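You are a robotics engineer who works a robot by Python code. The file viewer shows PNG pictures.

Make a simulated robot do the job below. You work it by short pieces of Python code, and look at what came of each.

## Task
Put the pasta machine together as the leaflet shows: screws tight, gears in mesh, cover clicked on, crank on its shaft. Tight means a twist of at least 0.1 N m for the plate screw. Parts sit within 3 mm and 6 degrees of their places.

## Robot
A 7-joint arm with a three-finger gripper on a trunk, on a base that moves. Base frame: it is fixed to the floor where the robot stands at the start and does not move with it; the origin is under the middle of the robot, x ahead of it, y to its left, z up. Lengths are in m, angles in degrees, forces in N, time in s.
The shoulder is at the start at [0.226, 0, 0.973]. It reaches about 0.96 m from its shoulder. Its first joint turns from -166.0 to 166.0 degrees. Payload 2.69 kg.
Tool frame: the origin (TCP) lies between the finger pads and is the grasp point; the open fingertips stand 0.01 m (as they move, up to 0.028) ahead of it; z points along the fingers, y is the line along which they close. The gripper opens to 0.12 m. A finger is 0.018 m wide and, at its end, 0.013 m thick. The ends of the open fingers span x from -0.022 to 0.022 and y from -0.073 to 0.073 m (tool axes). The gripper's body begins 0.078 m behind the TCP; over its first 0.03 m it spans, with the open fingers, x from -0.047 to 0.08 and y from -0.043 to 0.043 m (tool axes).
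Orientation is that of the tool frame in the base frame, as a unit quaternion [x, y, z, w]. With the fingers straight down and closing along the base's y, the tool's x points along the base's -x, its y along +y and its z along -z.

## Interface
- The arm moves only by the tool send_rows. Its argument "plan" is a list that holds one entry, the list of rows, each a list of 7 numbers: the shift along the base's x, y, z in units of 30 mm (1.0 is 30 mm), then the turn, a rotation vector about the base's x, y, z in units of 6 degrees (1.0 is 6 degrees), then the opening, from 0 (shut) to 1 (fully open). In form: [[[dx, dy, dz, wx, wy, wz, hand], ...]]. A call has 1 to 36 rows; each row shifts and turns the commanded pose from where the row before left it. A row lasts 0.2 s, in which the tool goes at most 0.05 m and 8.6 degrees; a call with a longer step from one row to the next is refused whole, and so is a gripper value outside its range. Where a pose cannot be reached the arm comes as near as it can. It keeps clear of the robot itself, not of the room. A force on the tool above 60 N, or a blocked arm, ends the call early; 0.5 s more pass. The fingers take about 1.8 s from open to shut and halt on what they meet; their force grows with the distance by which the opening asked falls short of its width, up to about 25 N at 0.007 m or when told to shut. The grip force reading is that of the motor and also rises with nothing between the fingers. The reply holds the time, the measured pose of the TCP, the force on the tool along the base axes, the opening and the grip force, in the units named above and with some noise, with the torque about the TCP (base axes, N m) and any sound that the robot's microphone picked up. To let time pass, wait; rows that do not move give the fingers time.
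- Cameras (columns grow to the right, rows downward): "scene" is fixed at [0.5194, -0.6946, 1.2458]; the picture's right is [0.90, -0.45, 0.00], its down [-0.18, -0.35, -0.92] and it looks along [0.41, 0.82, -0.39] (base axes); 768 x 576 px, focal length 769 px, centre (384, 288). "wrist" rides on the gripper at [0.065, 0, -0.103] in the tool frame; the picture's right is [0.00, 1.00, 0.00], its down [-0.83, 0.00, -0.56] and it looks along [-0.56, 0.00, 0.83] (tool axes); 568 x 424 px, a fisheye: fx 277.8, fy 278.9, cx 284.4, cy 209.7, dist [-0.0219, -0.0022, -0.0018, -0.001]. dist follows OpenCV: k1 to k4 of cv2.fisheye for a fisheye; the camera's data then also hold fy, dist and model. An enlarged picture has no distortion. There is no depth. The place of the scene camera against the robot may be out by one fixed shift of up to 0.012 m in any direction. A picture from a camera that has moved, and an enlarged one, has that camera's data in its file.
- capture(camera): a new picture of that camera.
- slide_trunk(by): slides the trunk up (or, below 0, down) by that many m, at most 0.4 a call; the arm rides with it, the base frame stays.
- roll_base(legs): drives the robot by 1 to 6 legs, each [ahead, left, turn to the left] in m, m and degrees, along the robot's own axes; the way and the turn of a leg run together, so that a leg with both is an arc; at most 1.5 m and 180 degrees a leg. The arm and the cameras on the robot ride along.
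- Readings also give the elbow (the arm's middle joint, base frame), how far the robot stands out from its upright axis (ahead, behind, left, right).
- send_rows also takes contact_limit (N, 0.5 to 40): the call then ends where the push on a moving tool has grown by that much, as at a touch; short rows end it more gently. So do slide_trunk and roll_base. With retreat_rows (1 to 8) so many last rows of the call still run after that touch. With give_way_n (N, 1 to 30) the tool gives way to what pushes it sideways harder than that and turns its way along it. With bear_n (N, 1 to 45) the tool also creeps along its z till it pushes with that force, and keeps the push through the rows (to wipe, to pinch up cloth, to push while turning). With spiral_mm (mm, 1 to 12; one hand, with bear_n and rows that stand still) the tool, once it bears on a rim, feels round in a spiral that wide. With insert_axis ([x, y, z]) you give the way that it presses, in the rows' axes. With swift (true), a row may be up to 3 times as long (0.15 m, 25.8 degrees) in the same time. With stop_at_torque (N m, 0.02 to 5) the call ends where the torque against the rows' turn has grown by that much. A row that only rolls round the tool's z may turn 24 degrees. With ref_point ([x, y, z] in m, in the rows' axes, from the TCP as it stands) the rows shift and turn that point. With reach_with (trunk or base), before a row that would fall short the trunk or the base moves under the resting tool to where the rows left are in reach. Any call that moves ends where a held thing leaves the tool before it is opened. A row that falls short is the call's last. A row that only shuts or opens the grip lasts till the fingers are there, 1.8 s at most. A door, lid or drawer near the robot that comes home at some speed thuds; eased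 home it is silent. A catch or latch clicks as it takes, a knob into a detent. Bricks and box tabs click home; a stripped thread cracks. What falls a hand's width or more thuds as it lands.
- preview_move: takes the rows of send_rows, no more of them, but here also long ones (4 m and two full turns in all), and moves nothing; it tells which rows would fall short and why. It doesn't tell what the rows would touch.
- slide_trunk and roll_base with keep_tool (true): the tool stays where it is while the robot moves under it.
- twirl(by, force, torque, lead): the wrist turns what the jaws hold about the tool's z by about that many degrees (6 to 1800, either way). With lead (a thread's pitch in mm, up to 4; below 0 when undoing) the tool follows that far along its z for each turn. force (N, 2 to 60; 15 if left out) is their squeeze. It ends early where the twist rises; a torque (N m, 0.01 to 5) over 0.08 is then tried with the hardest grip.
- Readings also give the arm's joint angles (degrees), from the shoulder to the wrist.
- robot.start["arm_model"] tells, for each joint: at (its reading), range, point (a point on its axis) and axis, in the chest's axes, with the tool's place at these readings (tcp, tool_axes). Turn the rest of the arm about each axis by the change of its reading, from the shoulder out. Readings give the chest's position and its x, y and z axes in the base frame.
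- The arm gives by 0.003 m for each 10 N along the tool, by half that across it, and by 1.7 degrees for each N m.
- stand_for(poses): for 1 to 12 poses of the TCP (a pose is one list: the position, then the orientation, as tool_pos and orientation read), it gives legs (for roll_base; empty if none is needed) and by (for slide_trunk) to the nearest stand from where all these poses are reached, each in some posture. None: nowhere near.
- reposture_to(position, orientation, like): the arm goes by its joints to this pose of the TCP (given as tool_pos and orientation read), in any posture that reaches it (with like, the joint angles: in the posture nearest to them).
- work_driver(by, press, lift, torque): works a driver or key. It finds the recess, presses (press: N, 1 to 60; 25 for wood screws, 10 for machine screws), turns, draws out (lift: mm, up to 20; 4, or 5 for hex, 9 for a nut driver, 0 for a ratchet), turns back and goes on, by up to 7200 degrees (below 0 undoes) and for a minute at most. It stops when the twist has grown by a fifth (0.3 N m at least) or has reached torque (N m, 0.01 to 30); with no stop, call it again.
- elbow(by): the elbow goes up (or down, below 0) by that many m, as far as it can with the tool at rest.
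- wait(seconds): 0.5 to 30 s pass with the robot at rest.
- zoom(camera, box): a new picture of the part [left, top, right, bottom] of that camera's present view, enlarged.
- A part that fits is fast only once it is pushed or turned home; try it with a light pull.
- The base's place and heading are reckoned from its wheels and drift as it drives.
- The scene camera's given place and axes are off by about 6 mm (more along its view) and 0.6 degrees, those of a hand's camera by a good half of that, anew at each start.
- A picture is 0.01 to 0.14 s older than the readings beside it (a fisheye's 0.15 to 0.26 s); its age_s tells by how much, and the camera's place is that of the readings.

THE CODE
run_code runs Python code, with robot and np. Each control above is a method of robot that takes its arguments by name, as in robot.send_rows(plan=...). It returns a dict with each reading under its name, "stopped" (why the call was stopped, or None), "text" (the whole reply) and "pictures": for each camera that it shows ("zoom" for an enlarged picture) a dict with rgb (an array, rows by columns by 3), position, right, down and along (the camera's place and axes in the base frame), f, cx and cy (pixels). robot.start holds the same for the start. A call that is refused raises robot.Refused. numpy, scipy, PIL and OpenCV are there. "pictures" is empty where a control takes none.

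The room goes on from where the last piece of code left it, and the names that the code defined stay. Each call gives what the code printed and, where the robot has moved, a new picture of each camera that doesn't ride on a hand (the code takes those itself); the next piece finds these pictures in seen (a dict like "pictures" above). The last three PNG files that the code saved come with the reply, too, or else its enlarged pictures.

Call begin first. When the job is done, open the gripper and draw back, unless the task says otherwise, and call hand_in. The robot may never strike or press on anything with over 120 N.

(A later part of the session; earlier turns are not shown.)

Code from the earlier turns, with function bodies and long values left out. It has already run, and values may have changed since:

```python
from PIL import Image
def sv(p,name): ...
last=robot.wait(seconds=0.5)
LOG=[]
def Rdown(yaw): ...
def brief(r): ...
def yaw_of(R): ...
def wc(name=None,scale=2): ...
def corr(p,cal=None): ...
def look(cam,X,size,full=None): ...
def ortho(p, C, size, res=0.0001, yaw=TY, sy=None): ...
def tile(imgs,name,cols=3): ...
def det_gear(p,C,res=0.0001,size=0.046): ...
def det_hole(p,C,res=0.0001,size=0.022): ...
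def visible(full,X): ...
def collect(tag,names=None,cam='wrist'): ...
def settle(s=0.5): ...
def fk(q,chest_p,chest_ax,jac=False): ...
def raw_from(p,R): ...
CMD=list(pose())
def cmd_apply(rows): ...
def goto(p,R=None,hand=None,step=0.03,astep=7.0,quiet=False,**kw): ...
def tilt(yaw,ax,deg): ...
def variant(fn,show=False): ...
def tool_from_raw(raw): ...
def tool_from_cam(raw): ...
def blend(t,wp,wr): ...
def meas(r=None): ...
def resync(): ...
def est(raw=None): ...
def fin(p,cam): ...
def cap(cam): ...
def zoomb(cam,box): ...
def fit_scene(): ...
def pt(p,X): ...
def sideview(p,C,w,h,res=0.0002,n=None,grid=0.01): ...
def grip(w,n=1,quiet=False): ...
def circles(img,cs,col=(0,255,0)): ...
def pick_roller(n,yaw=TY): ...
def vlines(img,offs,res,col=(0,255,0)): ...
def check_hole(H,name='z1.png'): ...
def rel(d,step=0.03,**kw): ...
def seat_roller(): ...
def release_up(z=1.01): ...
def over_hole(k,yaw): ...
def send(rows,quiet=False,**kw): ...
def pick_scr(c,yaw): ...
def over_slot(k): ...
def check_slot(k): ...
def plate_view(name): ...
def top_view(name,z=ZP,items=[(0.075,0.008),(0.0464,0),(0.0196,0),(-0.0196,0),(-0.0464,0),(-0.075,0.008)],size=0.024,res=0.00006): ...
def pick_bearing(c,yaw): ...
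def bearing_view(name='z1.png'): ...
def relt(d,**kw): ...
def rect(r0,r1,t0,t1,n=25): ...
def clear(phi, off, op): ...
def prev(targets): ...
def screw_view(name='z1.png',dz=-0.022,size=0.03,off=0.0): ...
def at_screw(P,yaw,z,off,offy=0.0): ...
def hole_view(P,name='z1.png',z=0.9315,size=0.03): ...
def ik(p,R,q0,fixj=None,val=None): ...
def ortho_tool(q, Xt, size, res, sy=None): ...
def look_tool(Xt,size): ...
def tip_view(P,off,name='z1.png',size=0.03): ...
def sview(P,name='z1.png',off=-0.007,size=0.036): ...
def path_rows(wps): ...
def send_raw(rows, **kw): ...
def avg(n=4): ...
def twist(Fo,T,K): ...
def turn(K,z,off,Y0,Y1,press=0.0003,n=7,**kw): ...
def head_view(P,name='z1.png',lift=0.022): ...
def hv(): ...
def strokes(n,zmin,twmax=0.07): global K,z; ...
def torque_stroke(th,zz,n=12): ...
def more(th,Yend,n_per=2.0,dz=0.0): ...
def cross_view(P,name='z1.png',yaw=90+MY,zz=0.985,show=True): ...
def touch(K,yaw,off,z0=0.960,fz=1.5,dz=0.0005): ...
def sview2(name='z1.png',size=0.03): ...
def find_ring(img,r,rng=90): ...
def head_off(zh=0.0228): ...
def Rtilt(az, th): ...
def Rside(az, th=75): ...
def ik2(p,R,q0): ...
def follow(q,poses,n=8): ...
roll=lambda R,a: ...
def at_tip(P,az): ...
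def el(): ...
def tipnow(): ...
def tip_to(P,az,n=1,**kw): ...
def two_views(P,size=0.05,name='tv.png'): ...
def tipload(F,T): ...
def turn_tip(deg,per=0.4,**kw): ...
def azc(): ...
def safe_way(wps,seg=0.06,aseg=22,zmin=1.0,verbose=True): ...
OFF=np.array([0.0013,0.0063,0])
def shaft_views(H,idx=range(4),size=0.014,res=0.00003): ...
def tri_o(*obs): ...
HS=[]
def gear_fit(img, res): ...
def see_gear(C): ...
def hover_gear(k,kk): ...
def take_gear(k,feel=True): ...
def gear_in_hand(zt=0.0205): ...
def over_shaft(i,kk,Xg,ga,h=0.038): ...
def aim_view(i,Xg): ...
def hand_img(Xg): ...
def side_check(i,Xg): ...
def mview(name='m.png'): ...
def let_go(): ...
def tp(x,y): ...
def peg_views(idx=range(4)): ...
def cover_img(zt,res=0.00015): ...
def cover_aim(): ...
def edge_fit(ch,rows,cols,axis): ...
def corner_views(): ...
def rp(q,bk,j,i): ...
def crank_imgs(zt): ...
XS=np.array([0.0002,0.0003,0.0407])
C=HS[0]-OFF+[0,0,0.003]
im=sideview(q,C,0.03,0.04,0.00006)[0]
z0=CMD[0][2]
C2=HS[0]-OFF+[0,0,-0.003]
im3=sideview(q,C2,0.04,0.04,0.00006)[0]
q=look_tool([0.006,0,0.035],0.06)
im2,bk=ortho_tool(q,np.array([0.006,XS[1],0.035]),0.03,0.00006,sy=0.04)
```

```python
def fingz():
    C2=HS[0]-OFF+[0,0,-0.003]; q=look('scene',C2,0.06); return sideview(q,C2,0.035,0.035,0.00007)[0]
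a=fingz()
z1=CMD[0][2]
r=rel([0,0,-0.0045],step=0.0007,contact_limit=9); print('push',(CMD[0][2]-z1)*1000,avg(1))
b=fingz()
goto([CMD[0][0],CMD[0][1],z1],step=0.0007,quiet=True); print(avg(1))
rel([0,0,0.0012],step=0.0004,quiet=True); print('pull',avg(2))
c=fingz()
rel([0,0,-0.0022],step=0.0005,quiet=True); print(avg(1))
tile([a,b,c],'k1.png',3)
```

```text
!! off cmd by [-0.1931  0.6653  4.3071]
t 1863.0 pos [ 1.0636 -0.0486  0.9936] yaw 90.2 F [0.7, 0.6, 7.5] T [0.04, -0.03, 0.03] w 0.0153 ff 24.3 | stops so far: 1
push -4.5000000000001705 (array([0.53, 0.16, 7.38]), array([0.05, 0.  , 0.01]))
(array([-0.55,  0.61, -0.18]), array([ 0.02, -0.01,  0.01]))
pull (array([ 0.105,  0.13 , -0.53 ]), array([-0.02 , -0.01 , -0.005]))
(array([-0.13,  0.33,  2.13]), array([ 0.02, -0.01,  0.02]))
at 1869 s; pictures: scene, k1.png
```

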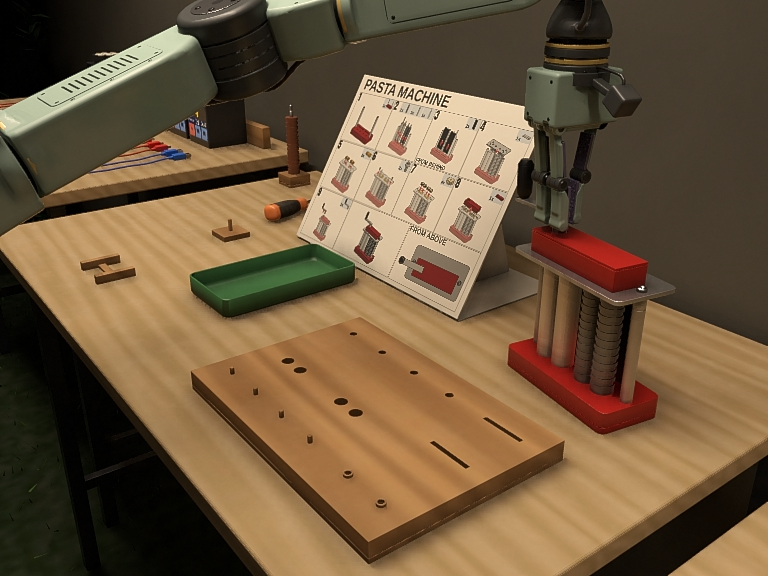

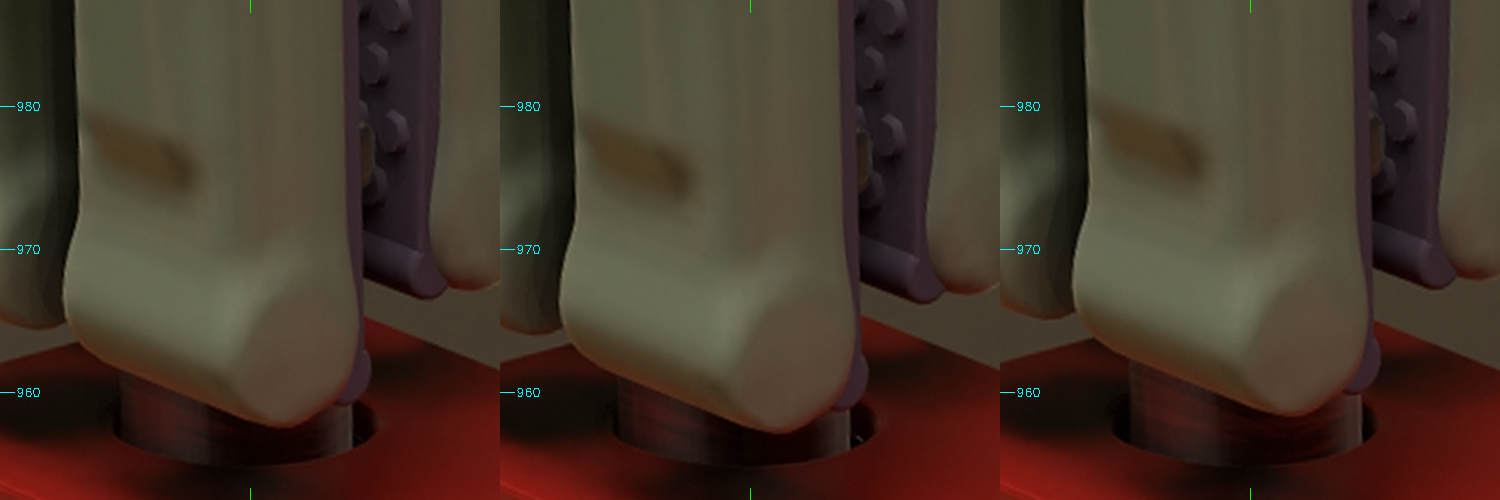

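```python
grip(0.022,2,quiet=True); grip(0.034,2,quiet=True); resync()
rel([0,0,0.02],step=0.005,quiet=True,contact_limit=3); rel([0,0,0.035],step=0.015,quiet=True)
goto([1.04,-0.10,1.05],Rdown(80),quiet=True); settle(); print(el())
C2=HS[0]-OFF+[0,0.02,0.005]; q=look('scene',C2,0.13); Image.fromarray(sideview(q,HS[0]-OFF+[0,0,0.012],0.13,0.11,0.00015)[0]).save('k1.png')
sv(look('scene',np.array([1.062,-0.09,0.9]),0.30),'k2.png')
```

```text
!! off cmd by [ 1.7817 -0.0158 -4.7162]
(array([0.7679, 0.1052, 1.1726]), [-3.0, 114.4, 88.1, 52.1, -108.5, -106.5, -122.3])
at 1875 s; pictures: scene, k1.png, k2.png
```

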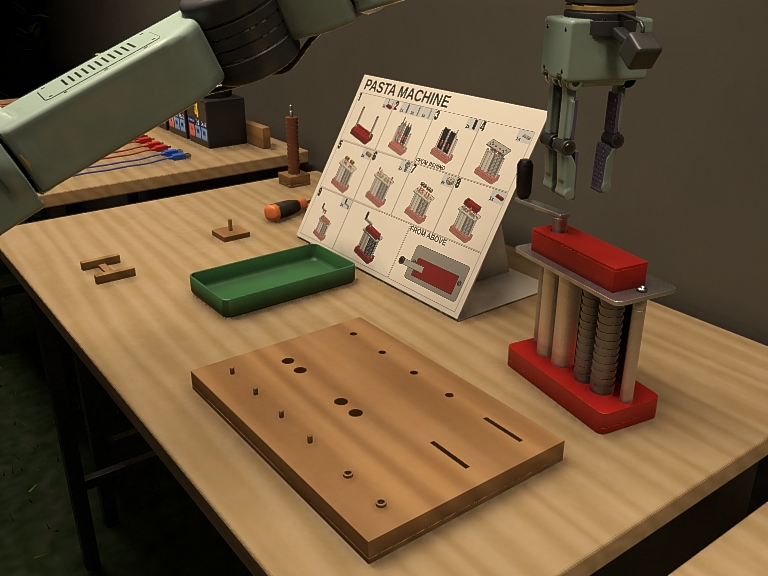

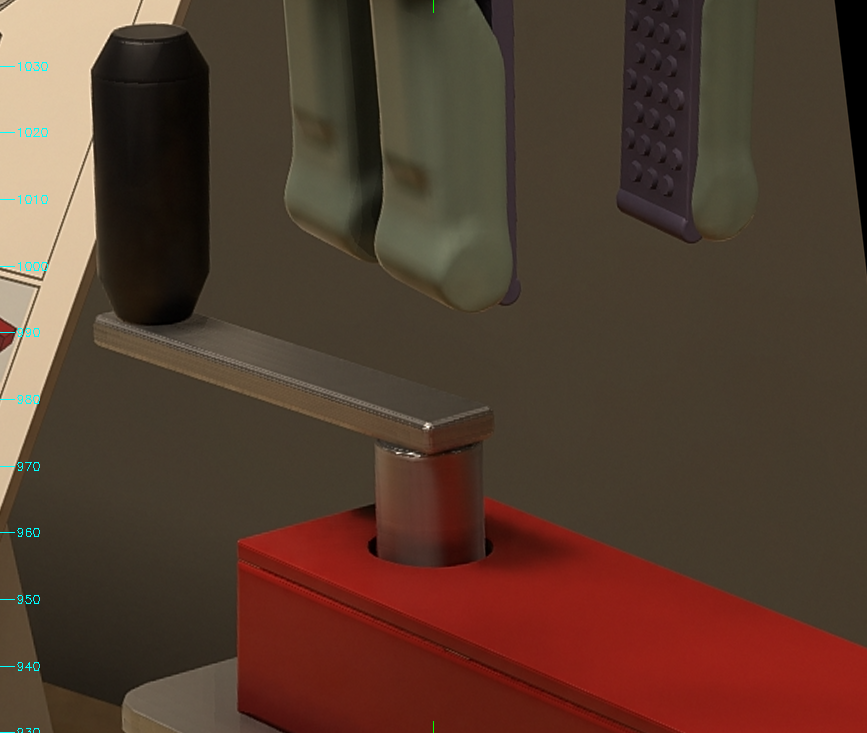

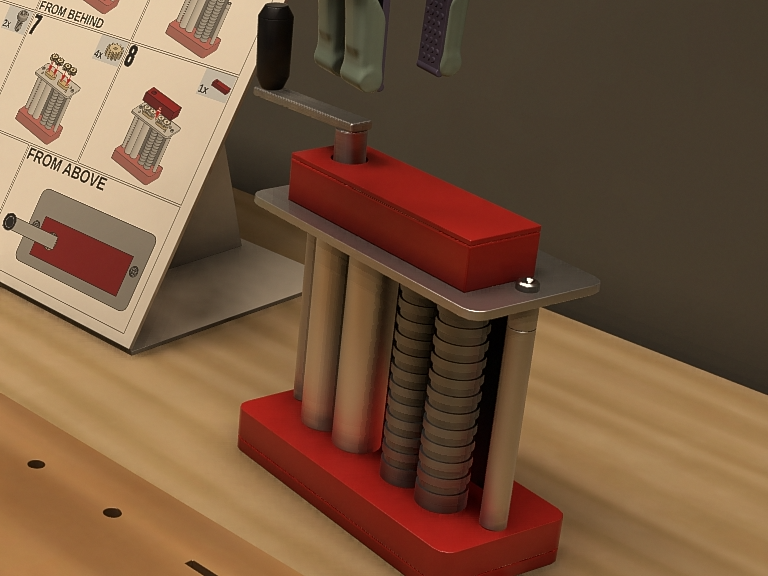

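```python
goto([1.03,-0.11,1.07],Rdown(70),quiet=True)
ok=safe_way([([1.0,-0.12,1.07],0),([1.04,-0.115,1.06],-80)],seg=0.09,aseg=25,verbose=False); grip(0.12,6,quiet=True); settle()
C=np.array([1.068,-0.075,0.958]); q=look('wrist',C,0.26); Image.fromarray(ortho(q,C,0.23,0.0002,yaw=0,sy=0.11)[0]).save('k1.png')
ok=safe_way([([0.93,-0.08,1.06],-40),([0.80,0.02,1.06],0),([0.76,0.10,1.06],9.5)],seg=0.09,aseg=25); settle(); brief(last)
now=cap('scene')['rgb']; st=robot.start['pictures']['scene']['rgb']
tile([st,now],'k2.png',2)
q=look('wrist',np.array([1.06,-0.09,0.89]),0.3); Image.fromarray(q['rgb'][::-1,::-1]).save('k3.png')
```

```text
!! off cmd by [ 1.2765 -0.1454 -3.8112]
[ 0.9299 -0.08    1.06  ] (array([0.7471, 0.2008, 1.1605]), [-19.9, 111.0, 71.3, 85.3, -110.3, -109.3, -22.8]) tip [ 1.057 -0.187  1.004]
[0.8    0.02   1.0601] (array([0.6368, 0.3228, 1.1841]), [-48.3, 113.8, 60.5, 113.7, -124.7, -104.3, -66.5]) tip [0.966 0.02  1.004]
[0.7599 0.1001 1.06  ] (array([0.5634, 0.3764, 1.1617]), [-63.4, 109.6, 54.3, 120.2, -126.7, -107.6, -68.7]) tip [0.923 0.127 1.004]
t 1892.5 pos [0.7587 0.1012 1.0564] yaw 9.3 F [0.5, -0.3, -0.5] T [-0.01, -0.02, 0.01] w 0.1196 ff 0.0 | mean force: [0.5, -0.14, 0.22] ; stops so far: 1
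at 1892 s; pictures: scene, k1.png, k2.png, k3.png
```

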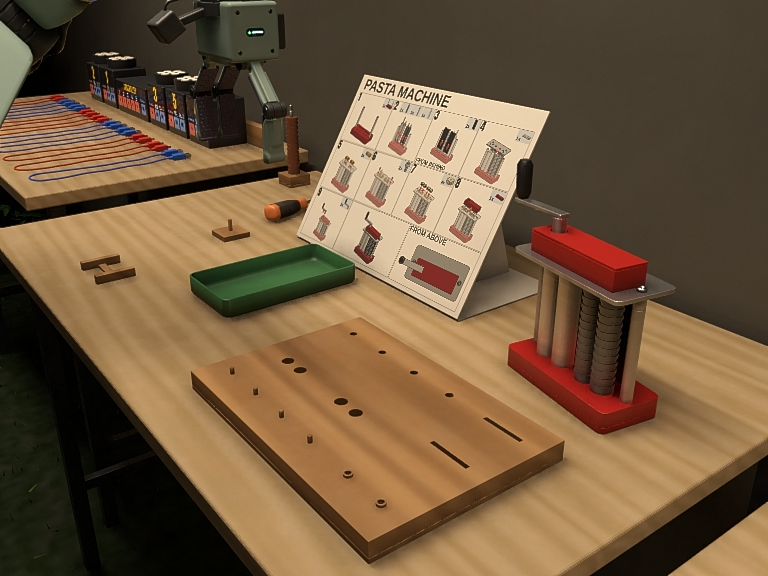

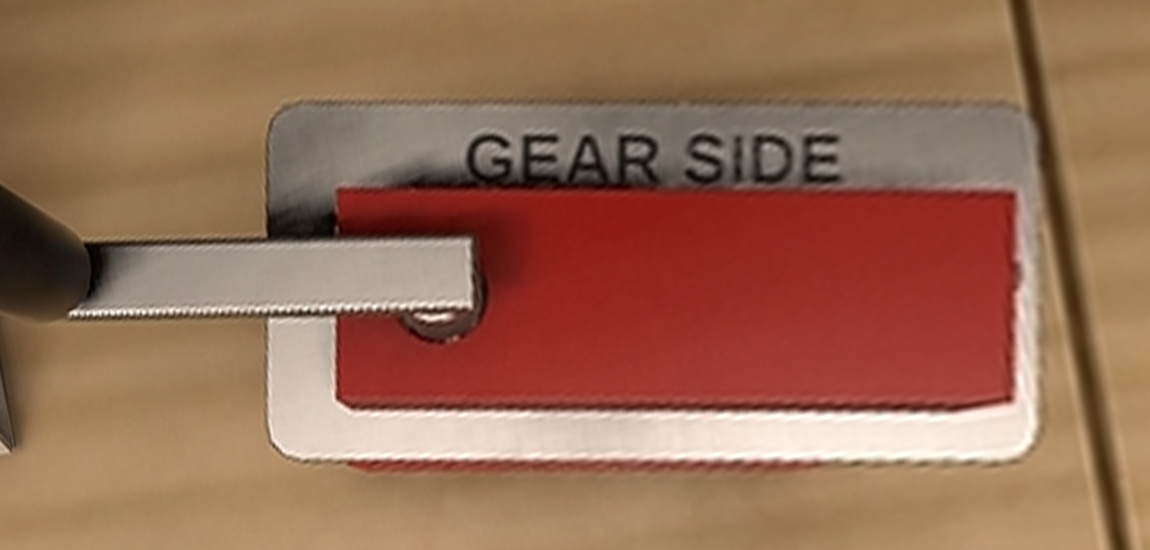

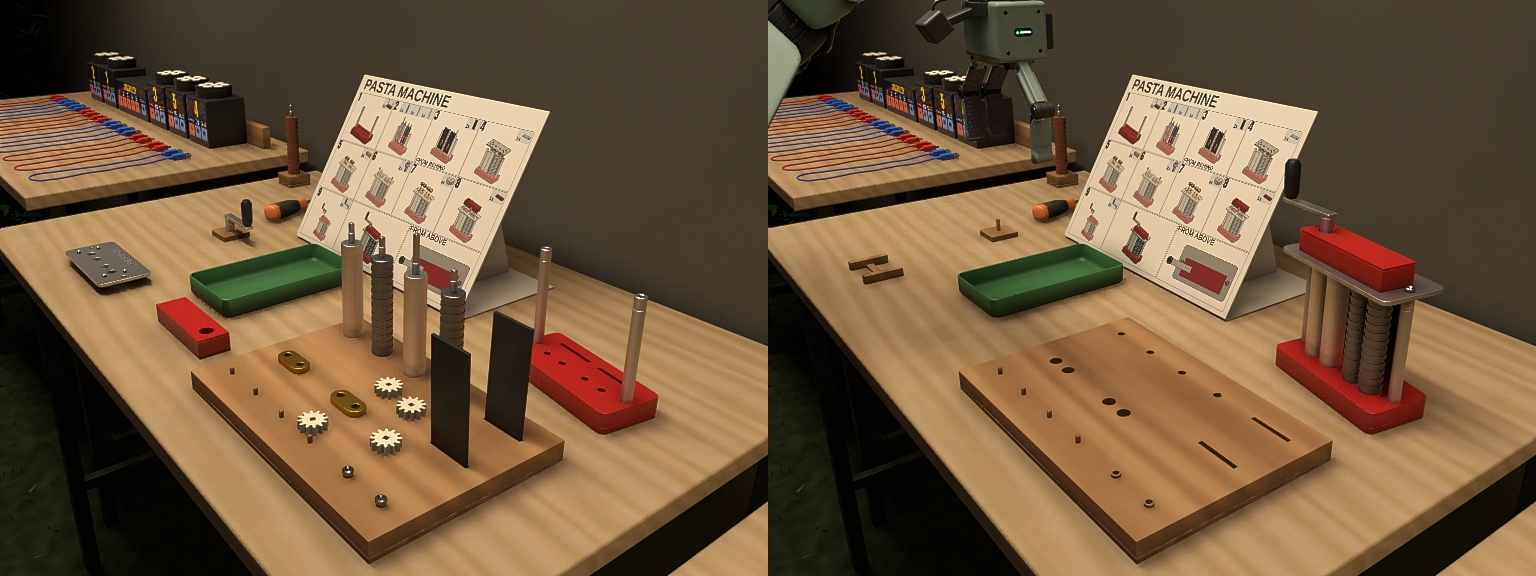

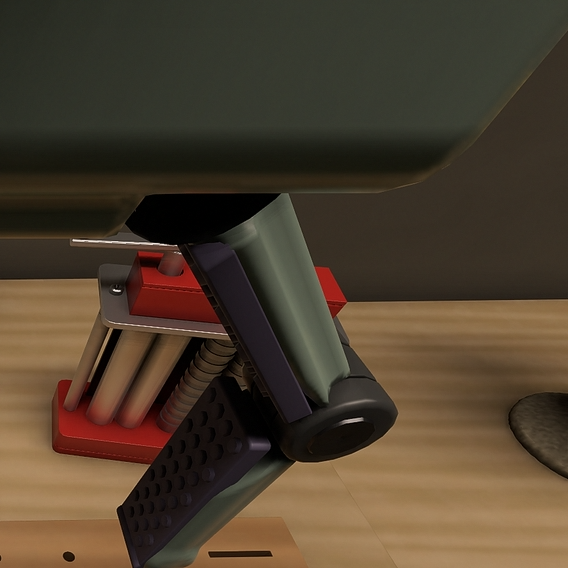

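```python
for L in LOG:
    t=L.get('text','')
    k=[l for l in t.split('\n') if any(s in l for s in ('heard','lean','blocked','bump'))]
    if k: print(L['time_s'],k)
print(max((np.linalg.norm(L['force']),L['time_s']) for L in LOG if 'force' in L))
```

```text
1387.7 ['the forearm leant on something, up to 32 N', 'stopped in row 1: the arm was blocked; the commanded pose is now the measured one']
1388.2 ['the forearm leant on something, up to 13 N']
1389.6 ['the forearm leant on something, up to 8 N']
1791.6 ['heard: snap']
(np.float64(9.634313675607618), 1443.7)
at 1892 s; pictures: none, as the robot has not moved
```

Request:
hand_in()

```text
Handed in.
```

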